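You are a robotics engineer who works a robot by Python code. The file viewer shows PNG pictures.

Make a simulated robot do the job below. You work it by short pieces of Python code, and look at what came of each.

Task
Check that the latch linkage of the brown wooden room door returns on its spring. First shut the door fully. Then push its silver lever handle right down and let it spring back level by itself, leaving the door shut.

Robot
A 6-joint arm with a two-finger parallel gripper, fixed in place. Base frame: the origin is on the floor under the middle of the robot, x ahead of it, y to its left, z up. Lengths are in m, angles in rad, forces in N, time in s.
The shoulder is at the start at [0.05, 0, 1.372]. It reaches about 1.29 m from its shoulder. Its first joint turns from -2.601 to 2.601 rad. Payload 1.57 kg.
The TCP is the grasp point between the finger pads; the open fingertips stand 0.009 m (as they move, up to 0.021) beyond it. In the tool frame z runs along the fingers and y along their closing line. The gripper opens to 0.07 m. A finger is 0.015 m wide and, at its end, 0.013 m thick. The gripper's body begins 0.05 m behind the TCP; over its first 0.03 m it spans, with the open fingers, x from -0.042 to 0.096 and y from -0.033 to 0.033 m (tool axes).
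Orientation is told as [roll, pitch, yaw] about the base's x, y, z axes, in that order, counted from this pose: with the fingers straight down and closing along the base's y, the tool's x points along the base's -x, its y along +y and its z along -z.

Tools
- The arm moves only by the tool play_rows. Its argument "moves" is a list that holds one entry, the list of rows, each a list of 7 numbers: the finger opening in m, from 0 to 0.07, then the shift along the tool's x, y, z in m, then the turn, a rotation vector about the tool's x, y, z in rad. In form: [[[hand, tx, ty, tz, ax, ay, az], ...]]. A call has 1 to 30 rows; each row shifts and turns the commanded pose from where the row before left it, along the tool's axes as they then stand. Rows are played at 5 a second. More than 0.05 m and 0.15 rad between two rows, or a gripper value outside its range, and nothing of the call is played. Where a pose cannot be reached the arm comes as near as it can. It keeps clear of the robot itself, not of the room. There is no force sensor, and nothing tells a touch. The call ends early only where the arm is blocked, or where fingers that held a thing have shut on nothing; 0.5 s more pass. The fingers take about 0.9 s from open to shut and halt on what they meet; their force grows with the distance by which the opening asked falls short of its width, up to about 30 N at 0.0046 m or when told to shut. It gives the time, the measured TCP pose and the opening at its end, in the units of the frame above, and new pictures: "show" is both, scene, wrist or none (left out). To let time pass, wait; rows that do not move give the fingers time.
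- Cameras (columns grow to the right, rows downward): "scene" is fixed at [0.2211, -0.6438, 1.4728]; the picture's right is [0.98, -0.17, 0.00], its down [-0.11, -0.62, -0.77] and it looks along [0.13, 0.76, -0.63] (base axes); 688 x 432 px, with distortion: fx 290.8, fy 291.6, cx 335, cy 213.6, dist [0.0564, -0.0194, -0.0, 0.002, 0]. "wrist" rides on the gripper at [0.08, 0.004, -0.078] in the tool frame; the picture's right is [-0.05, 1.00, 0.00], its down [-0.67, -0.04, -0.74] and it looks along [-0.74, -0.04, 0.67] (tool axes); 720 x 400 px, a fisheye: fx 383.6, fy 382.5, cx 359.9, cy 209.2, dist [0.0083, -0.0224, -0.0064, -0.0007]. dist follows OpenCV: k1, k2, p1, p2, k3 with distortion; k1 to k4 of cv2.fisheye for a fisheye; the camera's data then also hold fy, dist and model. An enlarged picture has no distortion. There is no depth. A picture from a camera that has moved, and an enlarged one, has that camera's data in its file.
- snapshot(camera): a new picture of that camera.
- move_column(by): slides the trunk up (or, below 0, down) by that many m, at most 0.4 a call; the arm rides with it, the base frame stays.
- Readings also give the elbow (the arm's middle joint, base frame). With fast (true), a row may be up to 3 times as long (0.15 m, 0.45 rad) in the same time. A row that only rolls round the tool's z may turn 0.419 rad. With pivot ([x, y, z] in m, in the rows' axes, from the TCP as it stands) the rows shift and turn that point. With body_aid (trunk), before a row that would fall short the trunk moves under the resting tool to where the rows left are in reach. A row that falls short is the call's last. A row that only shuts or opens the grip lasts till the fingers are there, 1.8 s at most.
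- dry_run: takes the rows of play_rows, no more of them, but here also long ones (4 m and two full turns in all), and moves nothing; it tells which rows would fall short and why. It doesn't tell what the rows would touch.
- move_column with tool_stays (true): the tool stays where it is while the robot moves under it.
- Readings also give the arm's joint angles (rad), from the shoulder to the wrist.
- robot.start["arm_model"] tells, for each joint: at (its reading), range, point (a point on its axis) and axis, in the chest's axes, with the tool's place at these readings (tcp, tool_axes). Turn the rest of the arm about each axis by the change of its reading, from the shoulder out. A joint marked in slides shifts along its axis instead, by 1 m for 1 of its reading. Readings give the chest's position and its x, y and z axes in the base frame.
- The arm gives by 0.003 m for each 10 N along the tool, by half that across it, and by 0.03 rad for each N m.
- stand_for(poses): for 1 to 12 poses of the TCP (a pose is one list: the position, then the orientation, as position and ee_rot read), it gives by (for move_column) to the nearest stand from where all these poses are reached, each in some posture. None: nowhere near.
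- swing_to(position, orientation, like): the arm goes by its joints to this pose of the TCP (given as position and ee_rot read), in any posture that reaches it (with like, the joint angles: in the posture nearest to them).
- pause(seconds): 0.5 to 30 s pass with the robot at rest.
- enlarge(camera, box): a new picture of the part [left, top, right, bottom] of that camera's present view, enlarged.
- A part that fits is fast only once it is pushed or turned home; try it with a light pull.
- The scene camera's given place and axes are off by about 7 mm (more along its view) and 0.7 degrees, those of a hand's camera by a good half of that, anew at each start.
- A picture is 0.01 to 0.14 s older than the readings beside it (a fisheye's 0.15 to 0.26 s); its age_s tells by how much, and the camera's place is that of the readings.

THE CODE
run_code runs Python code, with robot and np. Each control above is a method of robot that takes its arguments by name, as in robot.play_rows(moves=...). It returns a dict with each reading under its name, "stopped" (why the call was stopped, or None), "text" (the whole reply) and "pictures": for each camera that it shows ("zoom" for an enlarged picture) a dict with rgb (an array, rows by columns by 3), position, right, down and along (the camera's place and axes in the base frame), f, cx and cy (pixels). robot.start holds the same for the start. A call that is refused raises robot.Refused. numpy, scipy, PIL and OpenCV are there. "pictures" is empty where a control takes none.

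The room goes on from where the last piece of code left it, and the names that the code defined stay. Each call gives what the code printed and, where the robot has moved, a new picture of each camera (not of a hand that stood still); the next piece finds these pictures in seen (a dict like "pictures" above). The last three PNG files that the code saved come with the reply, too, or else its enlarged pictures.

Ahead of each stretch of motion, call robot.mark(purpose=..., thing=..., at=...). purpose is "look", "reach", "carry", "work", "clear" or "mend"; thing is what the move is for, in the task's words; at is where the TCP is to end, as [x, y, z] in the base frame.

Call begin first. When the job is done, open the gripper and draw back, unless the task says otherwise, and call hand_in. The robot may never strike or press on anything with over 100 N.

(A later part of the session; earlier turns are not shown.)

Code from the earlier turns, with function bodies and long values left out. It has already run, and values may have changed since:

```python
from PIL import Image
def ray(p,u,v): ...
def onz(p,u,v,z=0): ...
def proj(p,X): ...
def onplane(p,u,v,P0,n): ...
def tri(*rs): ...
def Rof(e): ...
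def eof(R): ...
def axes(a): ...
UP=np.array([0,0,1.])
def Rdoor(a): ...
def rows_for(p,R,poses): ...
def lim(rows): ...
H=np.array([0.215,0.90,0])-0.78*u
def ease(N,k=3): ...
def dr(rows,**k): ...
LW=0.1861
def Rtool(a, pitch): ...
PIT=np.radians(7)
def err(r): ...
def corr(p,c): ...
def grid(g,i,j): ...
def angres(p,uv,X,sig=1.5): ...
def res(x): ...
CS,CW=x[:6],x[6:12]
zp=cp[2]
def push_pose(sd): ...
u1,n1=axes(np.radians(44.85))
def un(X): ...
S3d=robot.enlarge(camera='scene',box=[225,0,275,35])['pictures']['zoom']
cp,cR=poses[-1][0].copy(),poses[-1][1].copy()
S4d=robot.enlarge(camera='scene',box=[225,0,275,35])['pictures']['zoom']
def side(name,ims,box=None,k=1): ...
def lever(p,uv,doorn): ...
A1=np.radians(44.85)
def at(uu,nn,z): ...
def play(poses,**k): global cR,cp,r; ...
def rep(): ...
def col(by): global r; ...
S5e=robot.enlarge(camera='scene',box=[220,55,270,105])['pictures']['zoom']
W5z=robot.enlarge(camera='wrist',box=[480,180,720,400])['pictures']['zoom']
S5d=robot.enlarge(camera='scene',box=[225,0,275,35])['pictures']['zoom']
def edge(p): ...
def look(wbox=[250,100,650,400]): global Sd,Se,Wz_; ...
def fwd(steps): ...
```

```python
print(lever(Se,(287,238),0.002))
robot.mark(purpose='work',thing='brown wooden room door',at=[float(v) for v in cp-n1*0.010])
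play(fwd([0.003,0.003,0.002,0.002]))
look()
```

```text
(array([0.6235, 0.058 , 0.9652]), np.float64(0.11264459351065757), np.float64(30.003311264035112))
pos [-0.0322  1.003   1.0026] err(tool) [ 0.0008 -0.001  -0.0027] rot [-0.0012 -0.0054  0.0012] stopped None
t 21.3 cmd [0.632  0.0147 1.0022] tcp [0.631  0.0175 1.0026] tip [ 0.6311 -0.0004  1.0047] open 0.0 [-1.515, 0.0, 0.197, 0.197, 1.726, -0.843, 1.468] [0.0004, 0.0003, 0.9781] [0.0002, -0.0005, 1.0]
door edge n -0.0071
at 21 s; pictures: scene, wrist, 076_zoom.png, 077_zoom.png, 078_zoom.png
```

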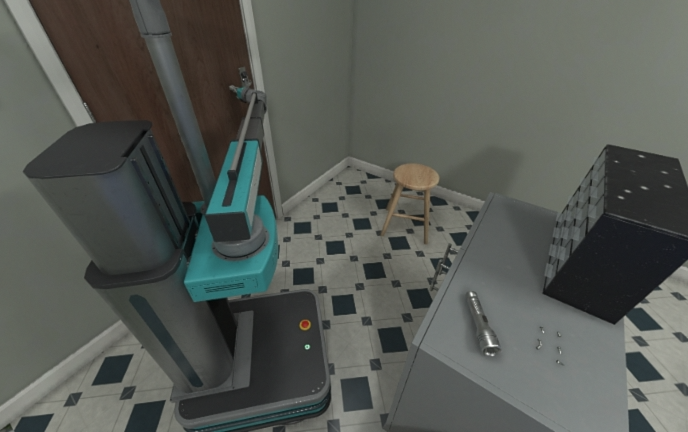

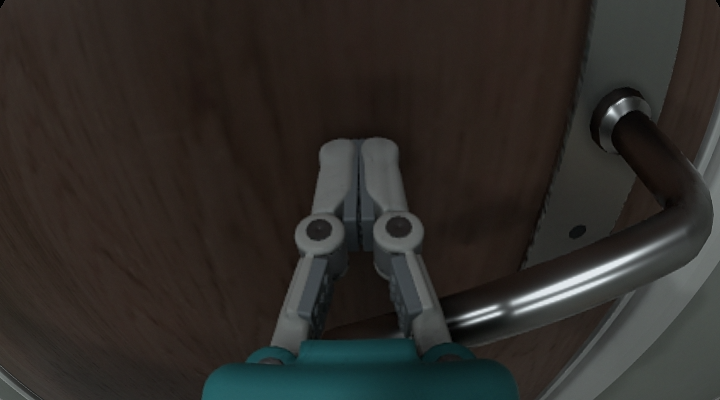

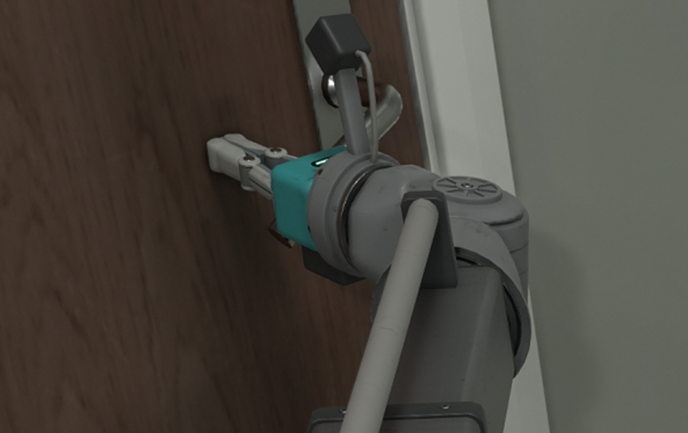

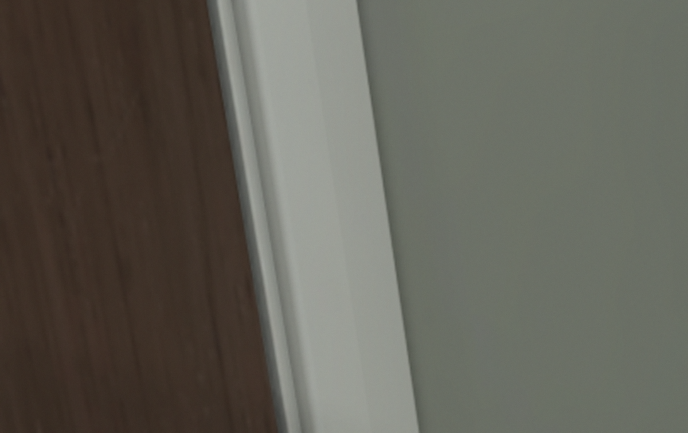

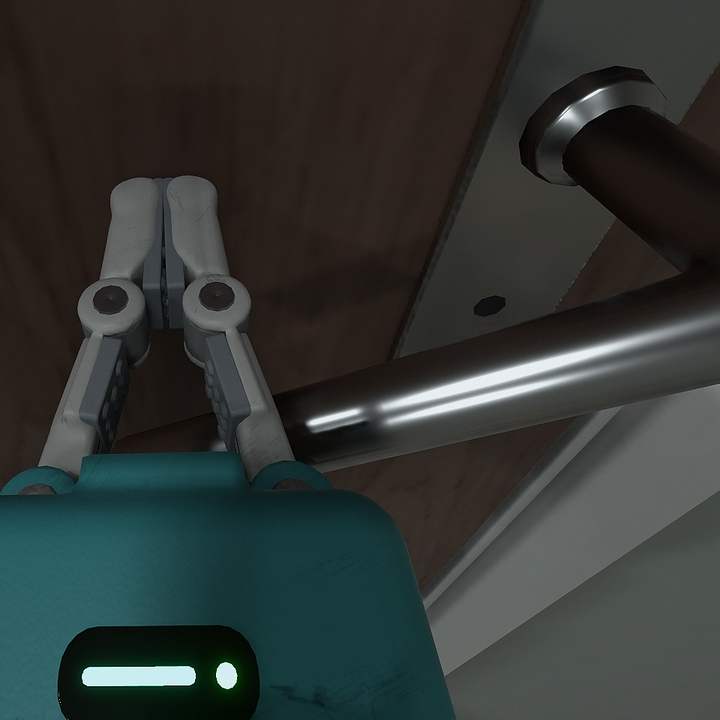

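```python
robot.mark(purpose='work',thing='brown wooden room door (let its latch catch)',at=[float(v) for v in cp+UP*0.046])
col(0.046)
look()
```

```text
pos [-0.0314  1.0031  1.0479] err(tool) [ 0.0001 -0.0004 -0.0033] rot [ 0.0047 -0.0084  0.0022] stopped None
t 22.4 cmd [0.632  0.0147 1.0482] tcp [0.6317 0.018  1.0479] tip [0.6316 0.0001 1.0499] open 0.0 [-1.515, 0.0, 0.197, 0.197, 1.723, -0.846, 1.471] [0.0008, -0.0, 1.027] [0.0004, -0.0002, 1.0]
door edge n -0.0072
at 22 s; pictures: scene, wrist, 081_zoom.png, 082_zoom.png, 083_zoom.png
```

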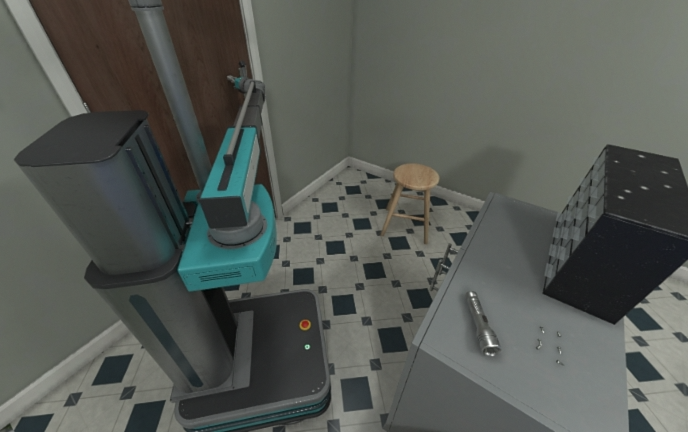

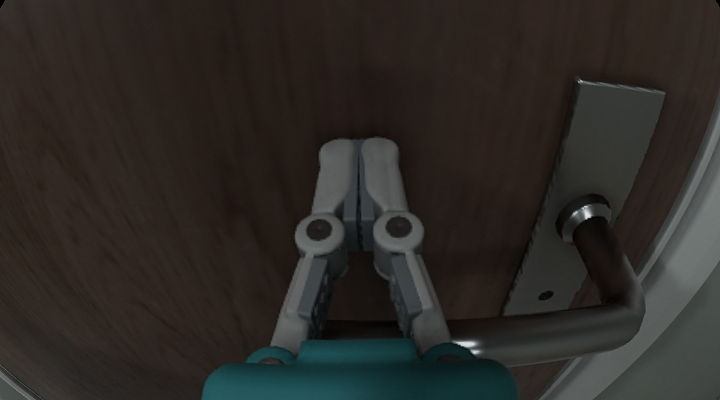

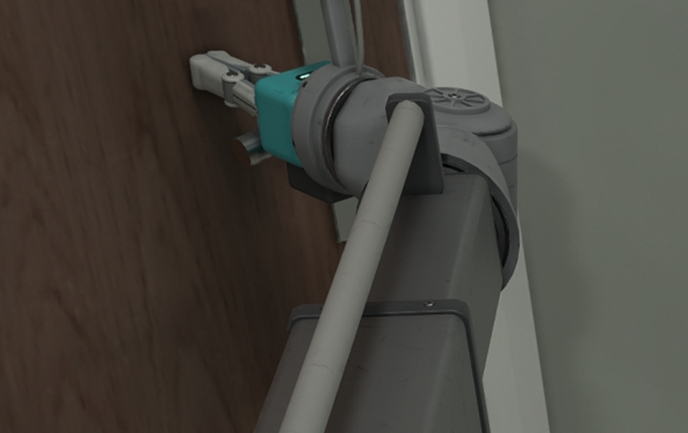

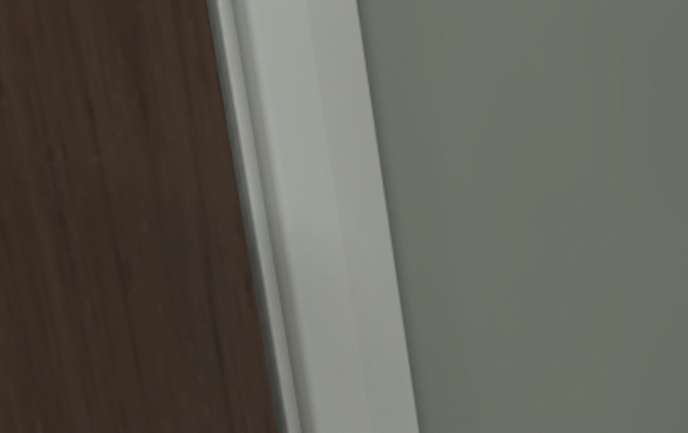

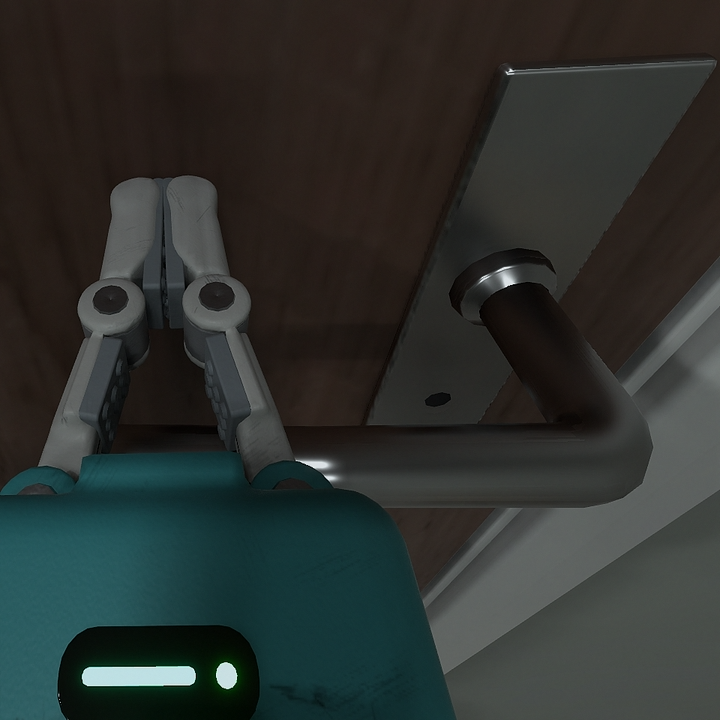

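```python
print(lever(Se,(243,151),-0.003))
robot.mark(purpose='work',thing='silver lever handle',at=[float(v) for v in at(0.632,0.0257,0.975)])
play(fwd([-0.005,-0.006]))
print('door',edge(robot.enlarge(camera='scene',box=[225,0,275,35])['pictures']['zoom']))
col(0.985-cp[2])
look([280,40,720,400])
```

```text
(array([0.6089, 0.053 , 1.0171]), np.float64(0.11218379503341169), np.float64(2.2407154456463827))
pos [-0.0252  0.9972  1.0468] err(tool) [-0.0013 -0.0001 -0.001 ] rot [ 0.0007 -0.0084  0.0028] stopped None
t 23.1 cmd [0.632  0.0257 1.0482] tcp [0.6319 0.0265 1.0468] tip [0.6319 0.0087 1.0488] open 0.0 [-1.508, 0.0, 0.194, 0.194, 1.724, -0.853, 1.473] [0.0004, 0.0002, 1.0269] [0.0, 0.0, 1.0]
door -0.007
pos [-0.0261  0.9952  0.9832] err(tool) [-0.0016 -0.0022 -0.0018] rot [ 0.0018 -0.0044  0.0012] stopped None
t 24.4 cmd [0.632  0.0257 0.985 ] tcp [0.6299 0.0273 0.9832] tip [0.6298 0.0095 0.9853] open 0.0 [-1.508, 0.0, 0.194, 0.194, 1.726, -0.852, 1.47] [-0.0011, -0.0004, 0.9618] [-0.0002, -0.0003, 1.0]
door edge n -0.0071
at 24 s; pictures: scene, wrist, 089_zoom.png, 090_zoom.png, 091_zoom.png
```

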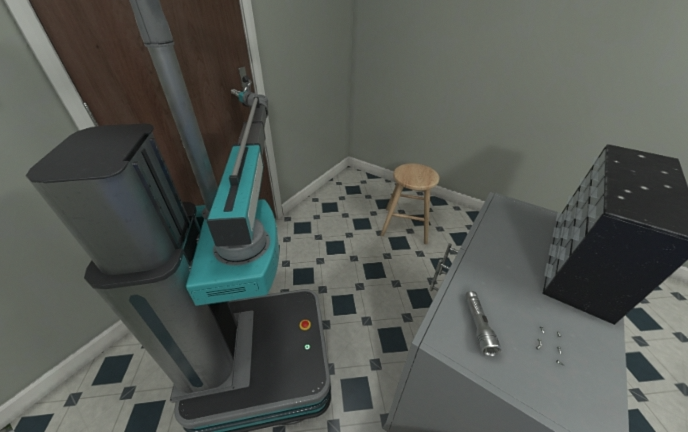

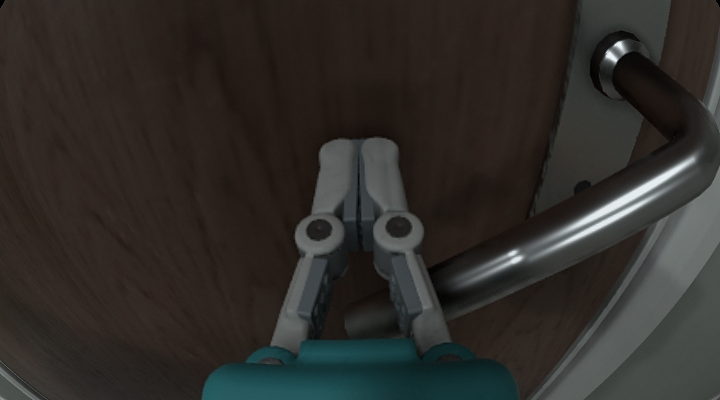

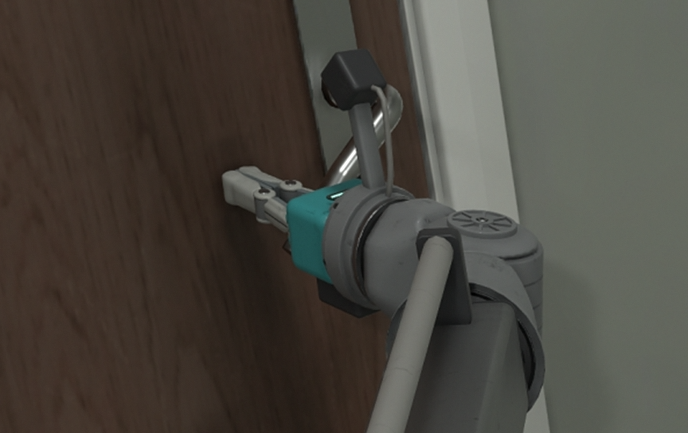

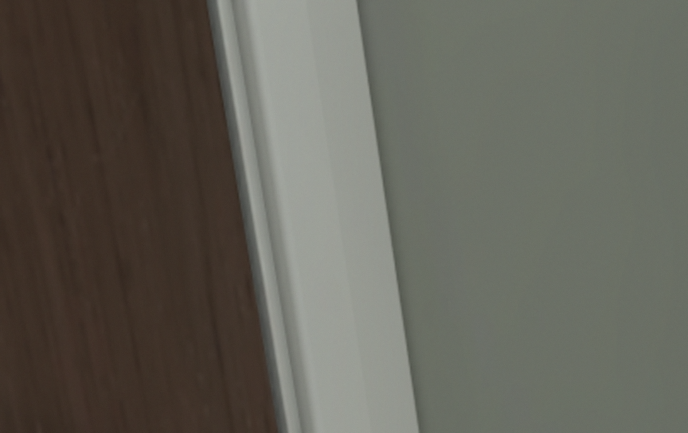

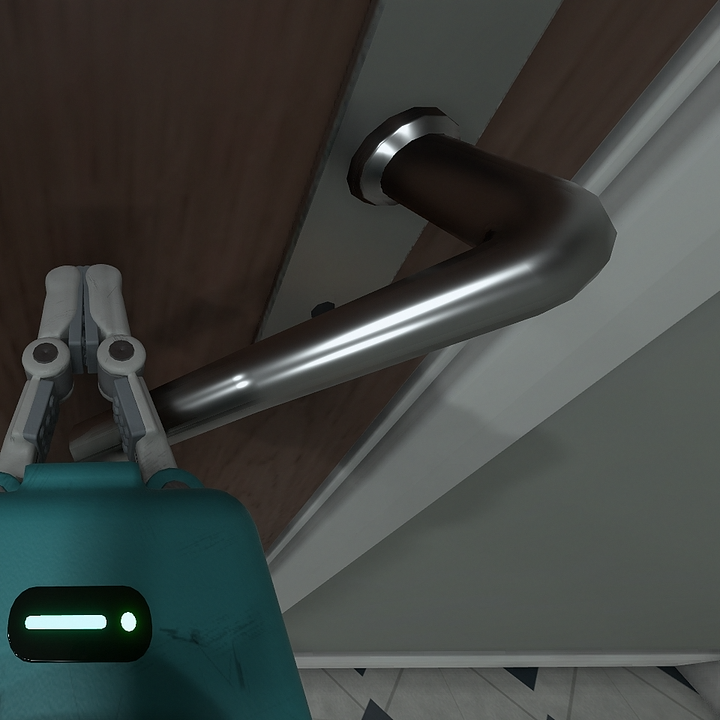

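```python
def levw(p,top,bot):
    q=corr(p,CW); out=[]
    for e in (top,bot):
        A=un(onplane(q,*e[0],H+0.054*n1,n1));B=un(onplane(q,*e[1],H+0.054*n1,n1)); d=B-A; out.append(round(float(np.degrees(np.arctan2(d[2],d[0]))),1))
    return out
print(levw(Wz_,[(170,381),(440,263)],[(190,437),(480,336)]), un(onplane(corr(Wz_,CW),76,446,H+0.054*n1,n1)))
SeA,WzA=Se,Wz_
col(-0.010)
look([280,40,720,400])
```

```text
[33.6, 32.5] [0.629  0.054  0.9649]
pos [-0.0261  0.9981  0.975 ] err(tool) [-0.0001 -0.0001  0.0005] rot [ 0.0008 -0.0064  0.0009] stopped None
t 25.1 cmd [0.632  0.0257 0.975 ] tcp [0.6319 0.0253 0.975 ] tip [0.6319 0.0074 0.9771] open 0.0 [-1.508, 0.0, 0.194, 0.194, 1.724, -0.852, 1.47] [-0.0, 0.0006, 0.9527] [-0.0001, -0.0003, 1.0]
door edge n -0.0071
at 25 s; pictures: scene, wrist, 094_zoom.png, 095_zoom.png, 096_zoom.png
```

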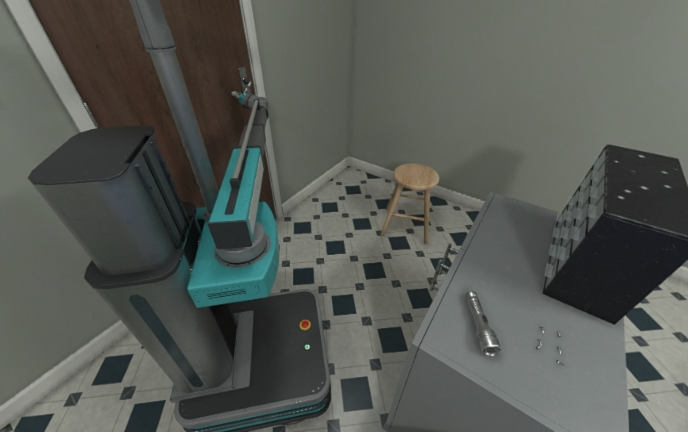

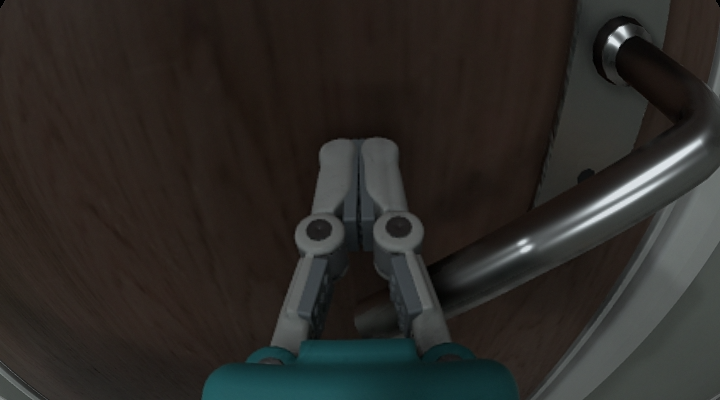

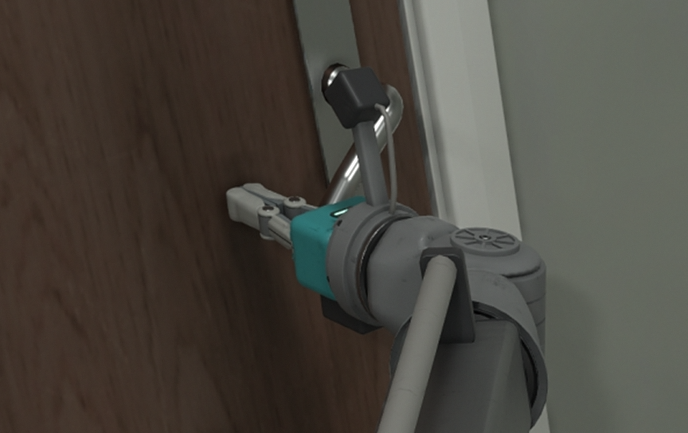

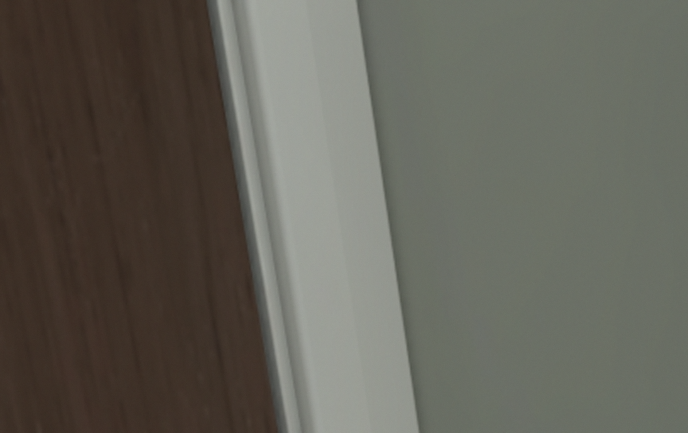

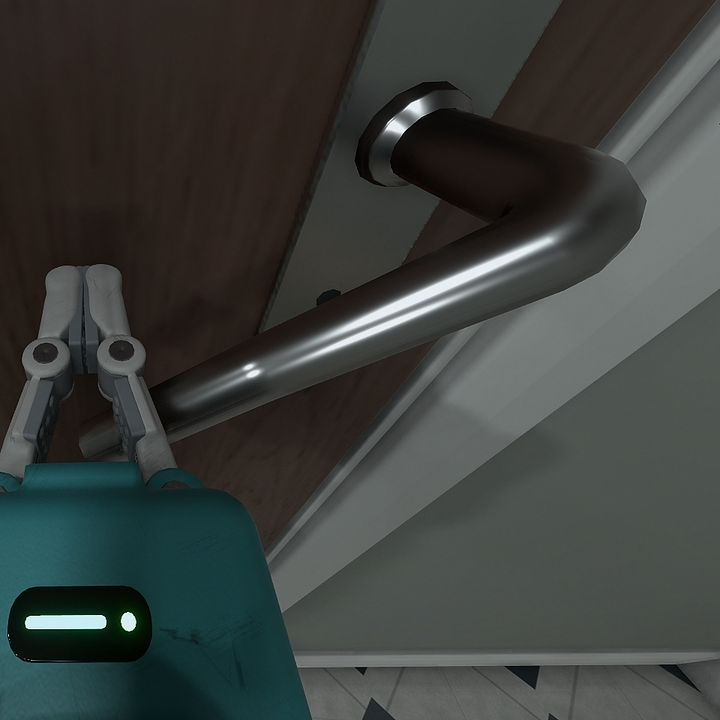

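```python
print(levw(Wz_,[(170,378),(460,238)],[(190,435),(500,315)]), un(onplane(corr(Wz_,CW),85,443,H+0.054*n1,n1)))
SeB,WzB=Se,Wz_
col(-0.009)
look([280,40,720,400])
side('a.png',[SeA,SeB,Se],(270,50,430,280),3)
Image.fromarray(Wz_['rgb']).save('b.png')
```

```text
[36.5, 35.7] [0.6323 0.054  0.9561]
pos [-0.0271  0.9934  0.9648] err(tool) [-0.0009 -0.0041 -0.0023] rot [-0.0009 -0.0104 -0.0011] stopped None
t 25.9 cmd [0.632  0.0257 0.966 ] tcp [0.6279 0.0279 0.9648] tip [0.6279 0.01   0.9668] open 0.0 [-1.51, 0.0, 0.192, 0.192, 1.717, -0.848, 1.473] [-0.0017, -0.0012, 0.9445] [-0.0004, -0.0019, 1.0]
door edge n -0.0071
at 26 s; pictures: scene, wrist, a.png, b.png
```

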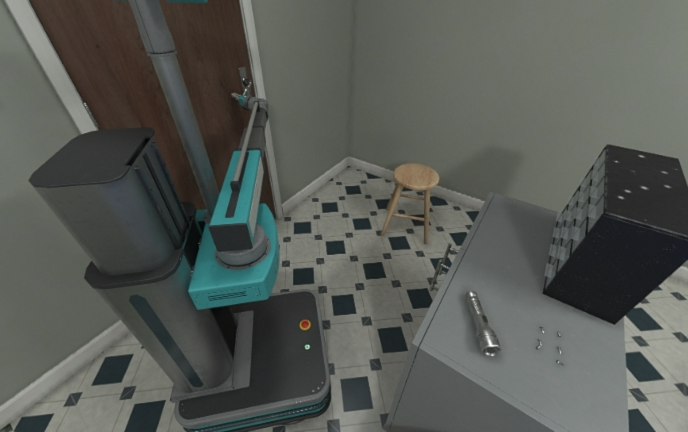

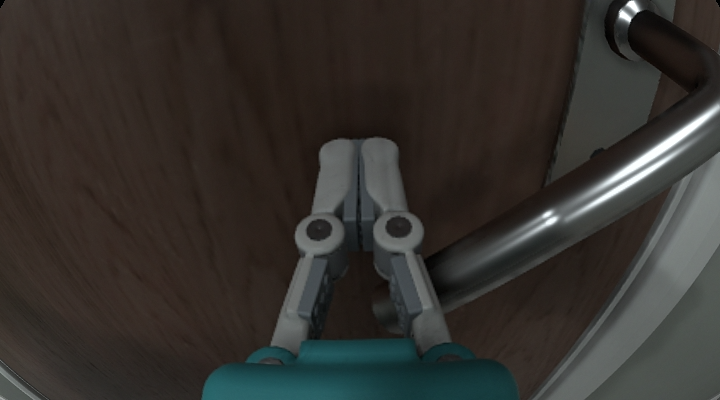

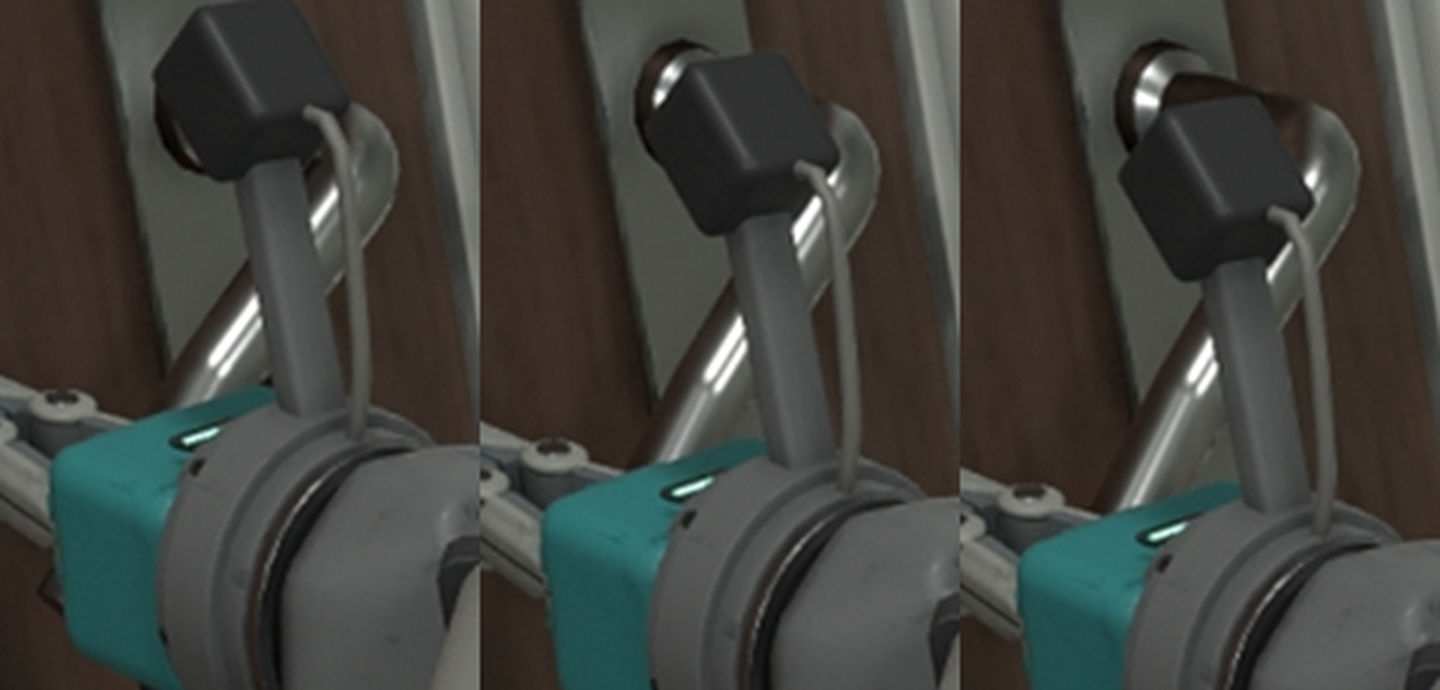

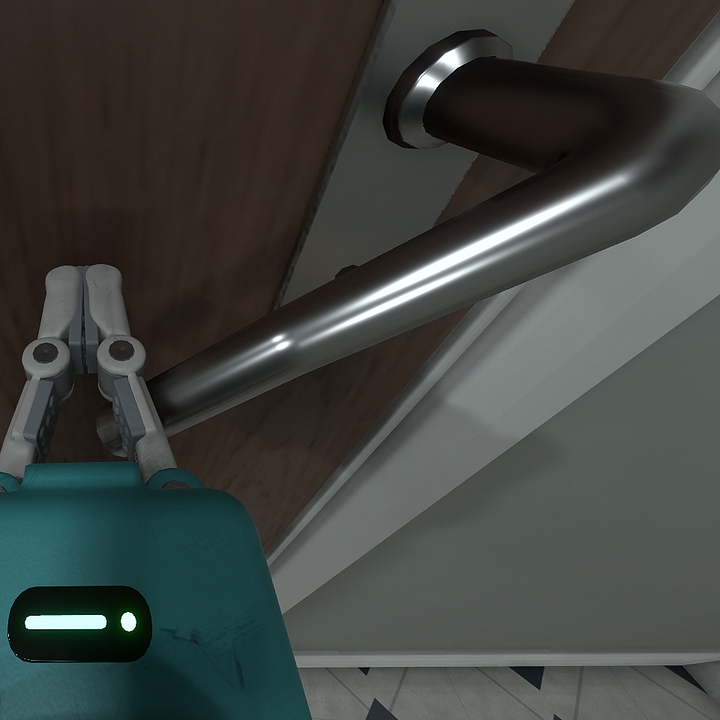

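```python
print(levw(Wz_,[(170,368),(520,183)],[(190,426),(560,268)]), un(onplane(corr(Wz_,CW),103,435,H+0.054*n1,n1)))
for p,e in [(SeA,[(165,385),(248,262)]),(SeB,[(630-480,452),(733-480,285)]),(Se,[(1095-960,505),(1203-960,308)])]:
    A,B=[un(onplane(corr(p,CS),270+x/3,50+y/3,H+0.054*n1,n1)) for x,y in e]; d=B-A; print('scene angle',np.degrees(np.arctan2(d[2],d[0])))
c=un(cp); zw=cp[2]-LW*np.sin(PIT)
poses=[]
for du,dn,pt in [(-0.006,0,6.7),(-0.022,-0.001,5),(-0.046,-0.002,4.3),(-0.058,-0.002,4.3)]:
    pt=np.radians(pt); poses.append((at(c[0]+du,c[1]+dn,zw+LW*np.sin(pt)),Rtool(A1,pt),0))
robot.mark(purpose='clear',thing='silver lever handle',at=[float(v) for v in poses[-1][0]])
play(poses)
look([280,40,720,400])
```

```text
[38.7, 38.2] [0.6333 0.054  0.9501]
scene angle 33.873099400108735
scene angle 36.384415083975846
scene angle 39.64348676170783
pos [-0.068   0.9579  0.9564] err(tool) [-0.0008 -0.0002 -0.0006] rot [ 0.0017 -0.0063  0.0025] stopped None
t 27.1 cmd [0.574  0.0237 0.9573] tcp [0.5739 0.0242 0.9564] tip [0.5738 0.0063 0.9576] open 0.0 [-1.555, 0.0, 0.173, 0.173, 1.669, -0.803, 1.506] [0.0001, 0.0005, 0.9438] [0.0, 0.0002, 1.0]
door edge n -0.0072
at 27 s; pictures: scene, wrist, 105_zoom.png, 106_zoom.png, 107_zoom.png
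```

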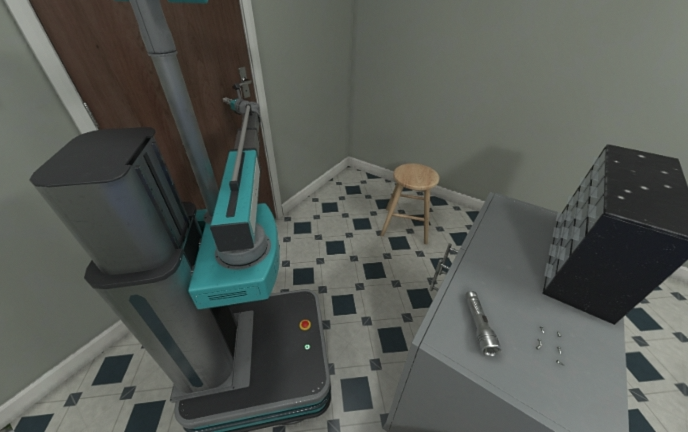

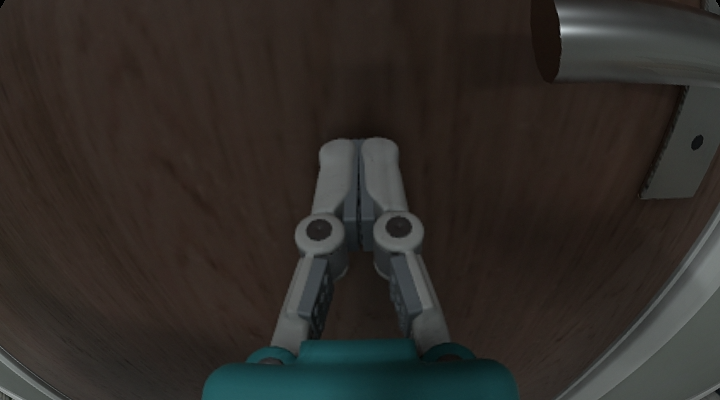

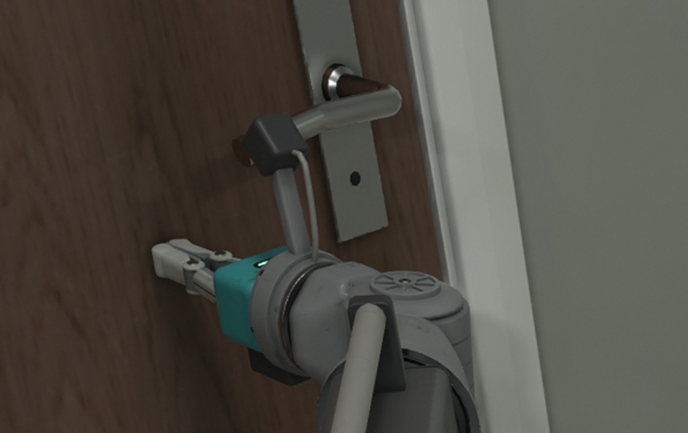

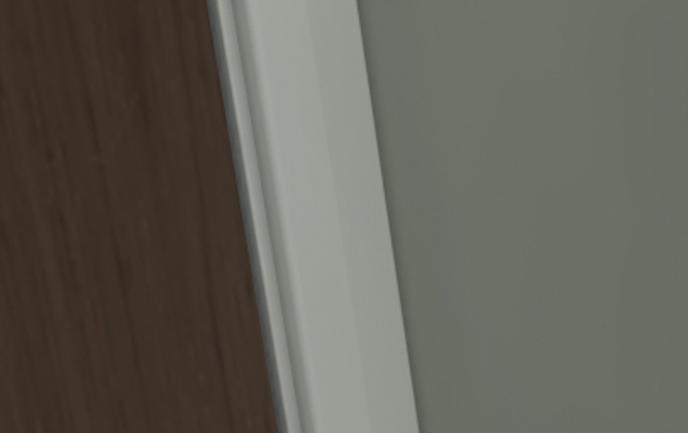

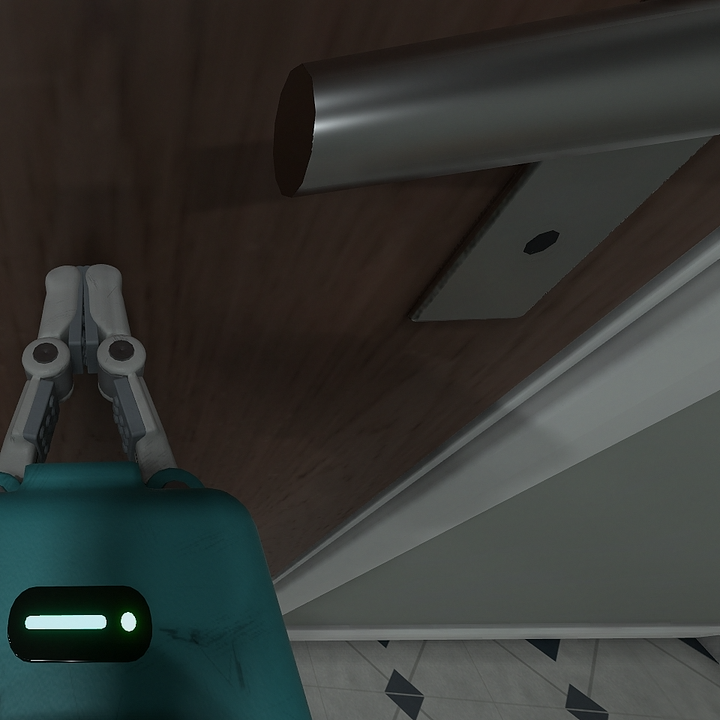

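```python
c=un(cp)
poses=[(at(c[0],c[1]+d,c[2]),cR,h) for d,h in [(0.012,0),(0.04,0),(0.075,0.02),(0.11,0.04),(0.14,0.06),(0.16,0.07),(0.168,0.07)]]
robot.mark(purpose='clear',thing='brown wooden room door',at=[float(v) for v in poses[-1][0]])
play(poses)
look([280,0,720,300])
print(lever(Se,(242,151),-0.003))
```

```text
pos [0.0504 0.8382 0.9581] err(tool) [ 0.0009 -0.0007 -0.0008] rot [ 0.0007 -0.0073  0.0027] stopped None
t 28.8 cmd [0.574  0.1917 0.9573] tcp [0.5734 0.1926 0.9581] tip [0.5734 0.1746 0.9593] open 0.0701 [-1.388, 0.0, 0.12, 0.12, 1.653, -0.969, 1.527] [0.0001, 0.0003, 0.9438] [0.0, 0.0, 1.0]
door edge n -0.0072
(array([0.6082, 0.053 , 1.0173]), np.float64(0.11285915931679383), np.float64(2.144599111446041))
at 29 s; pictures: scene, wrist, 111_zoom.png, 112_zoom.png, 113_zoom.png
```

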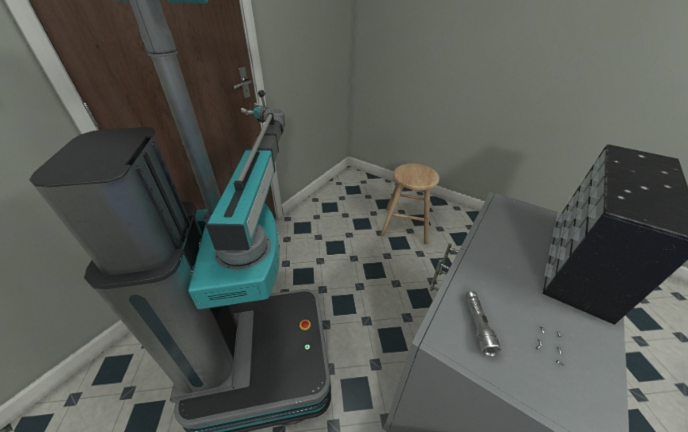

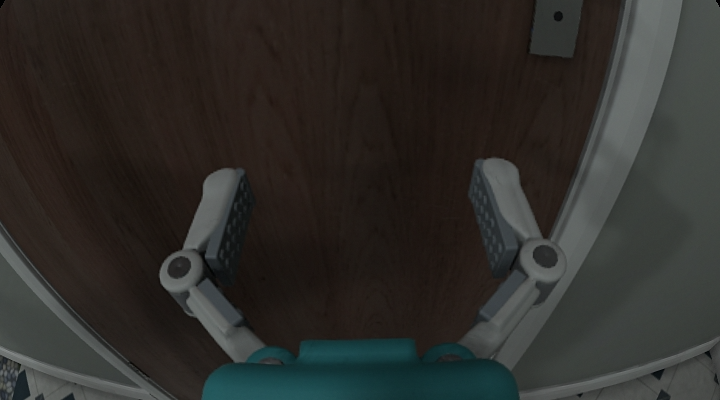

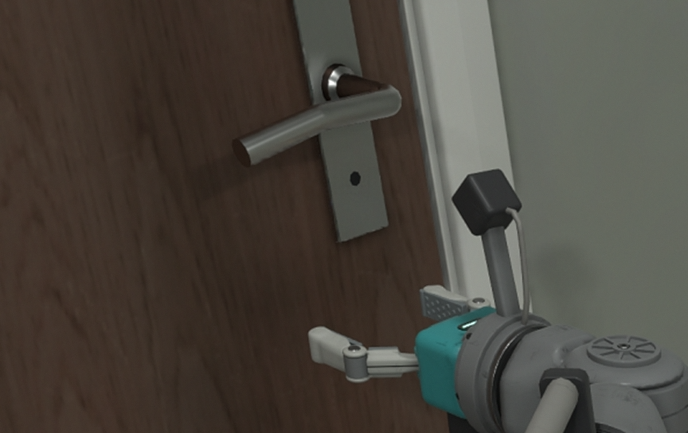

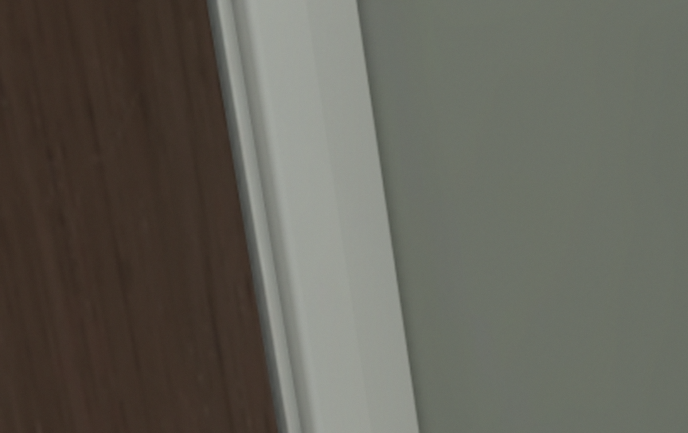

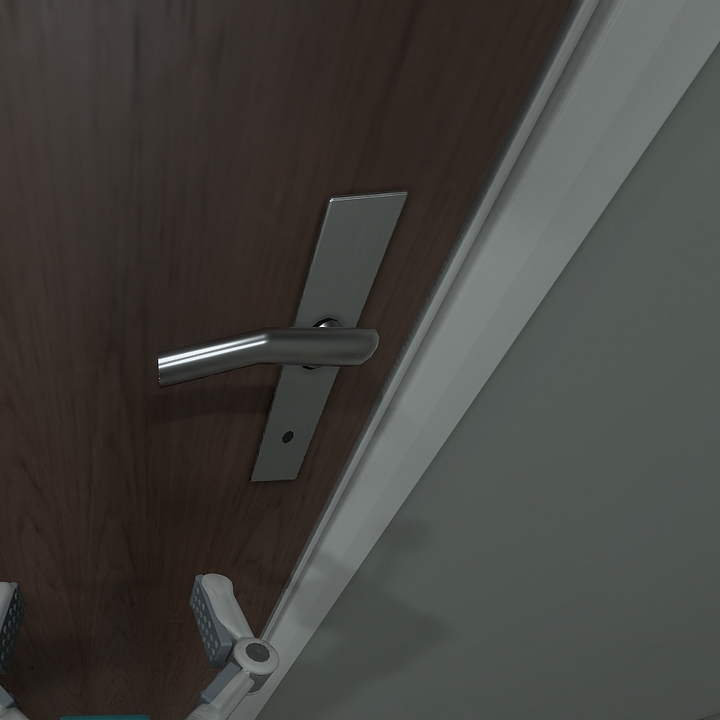

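Request:
hand_in()

```text
Handed in.
```

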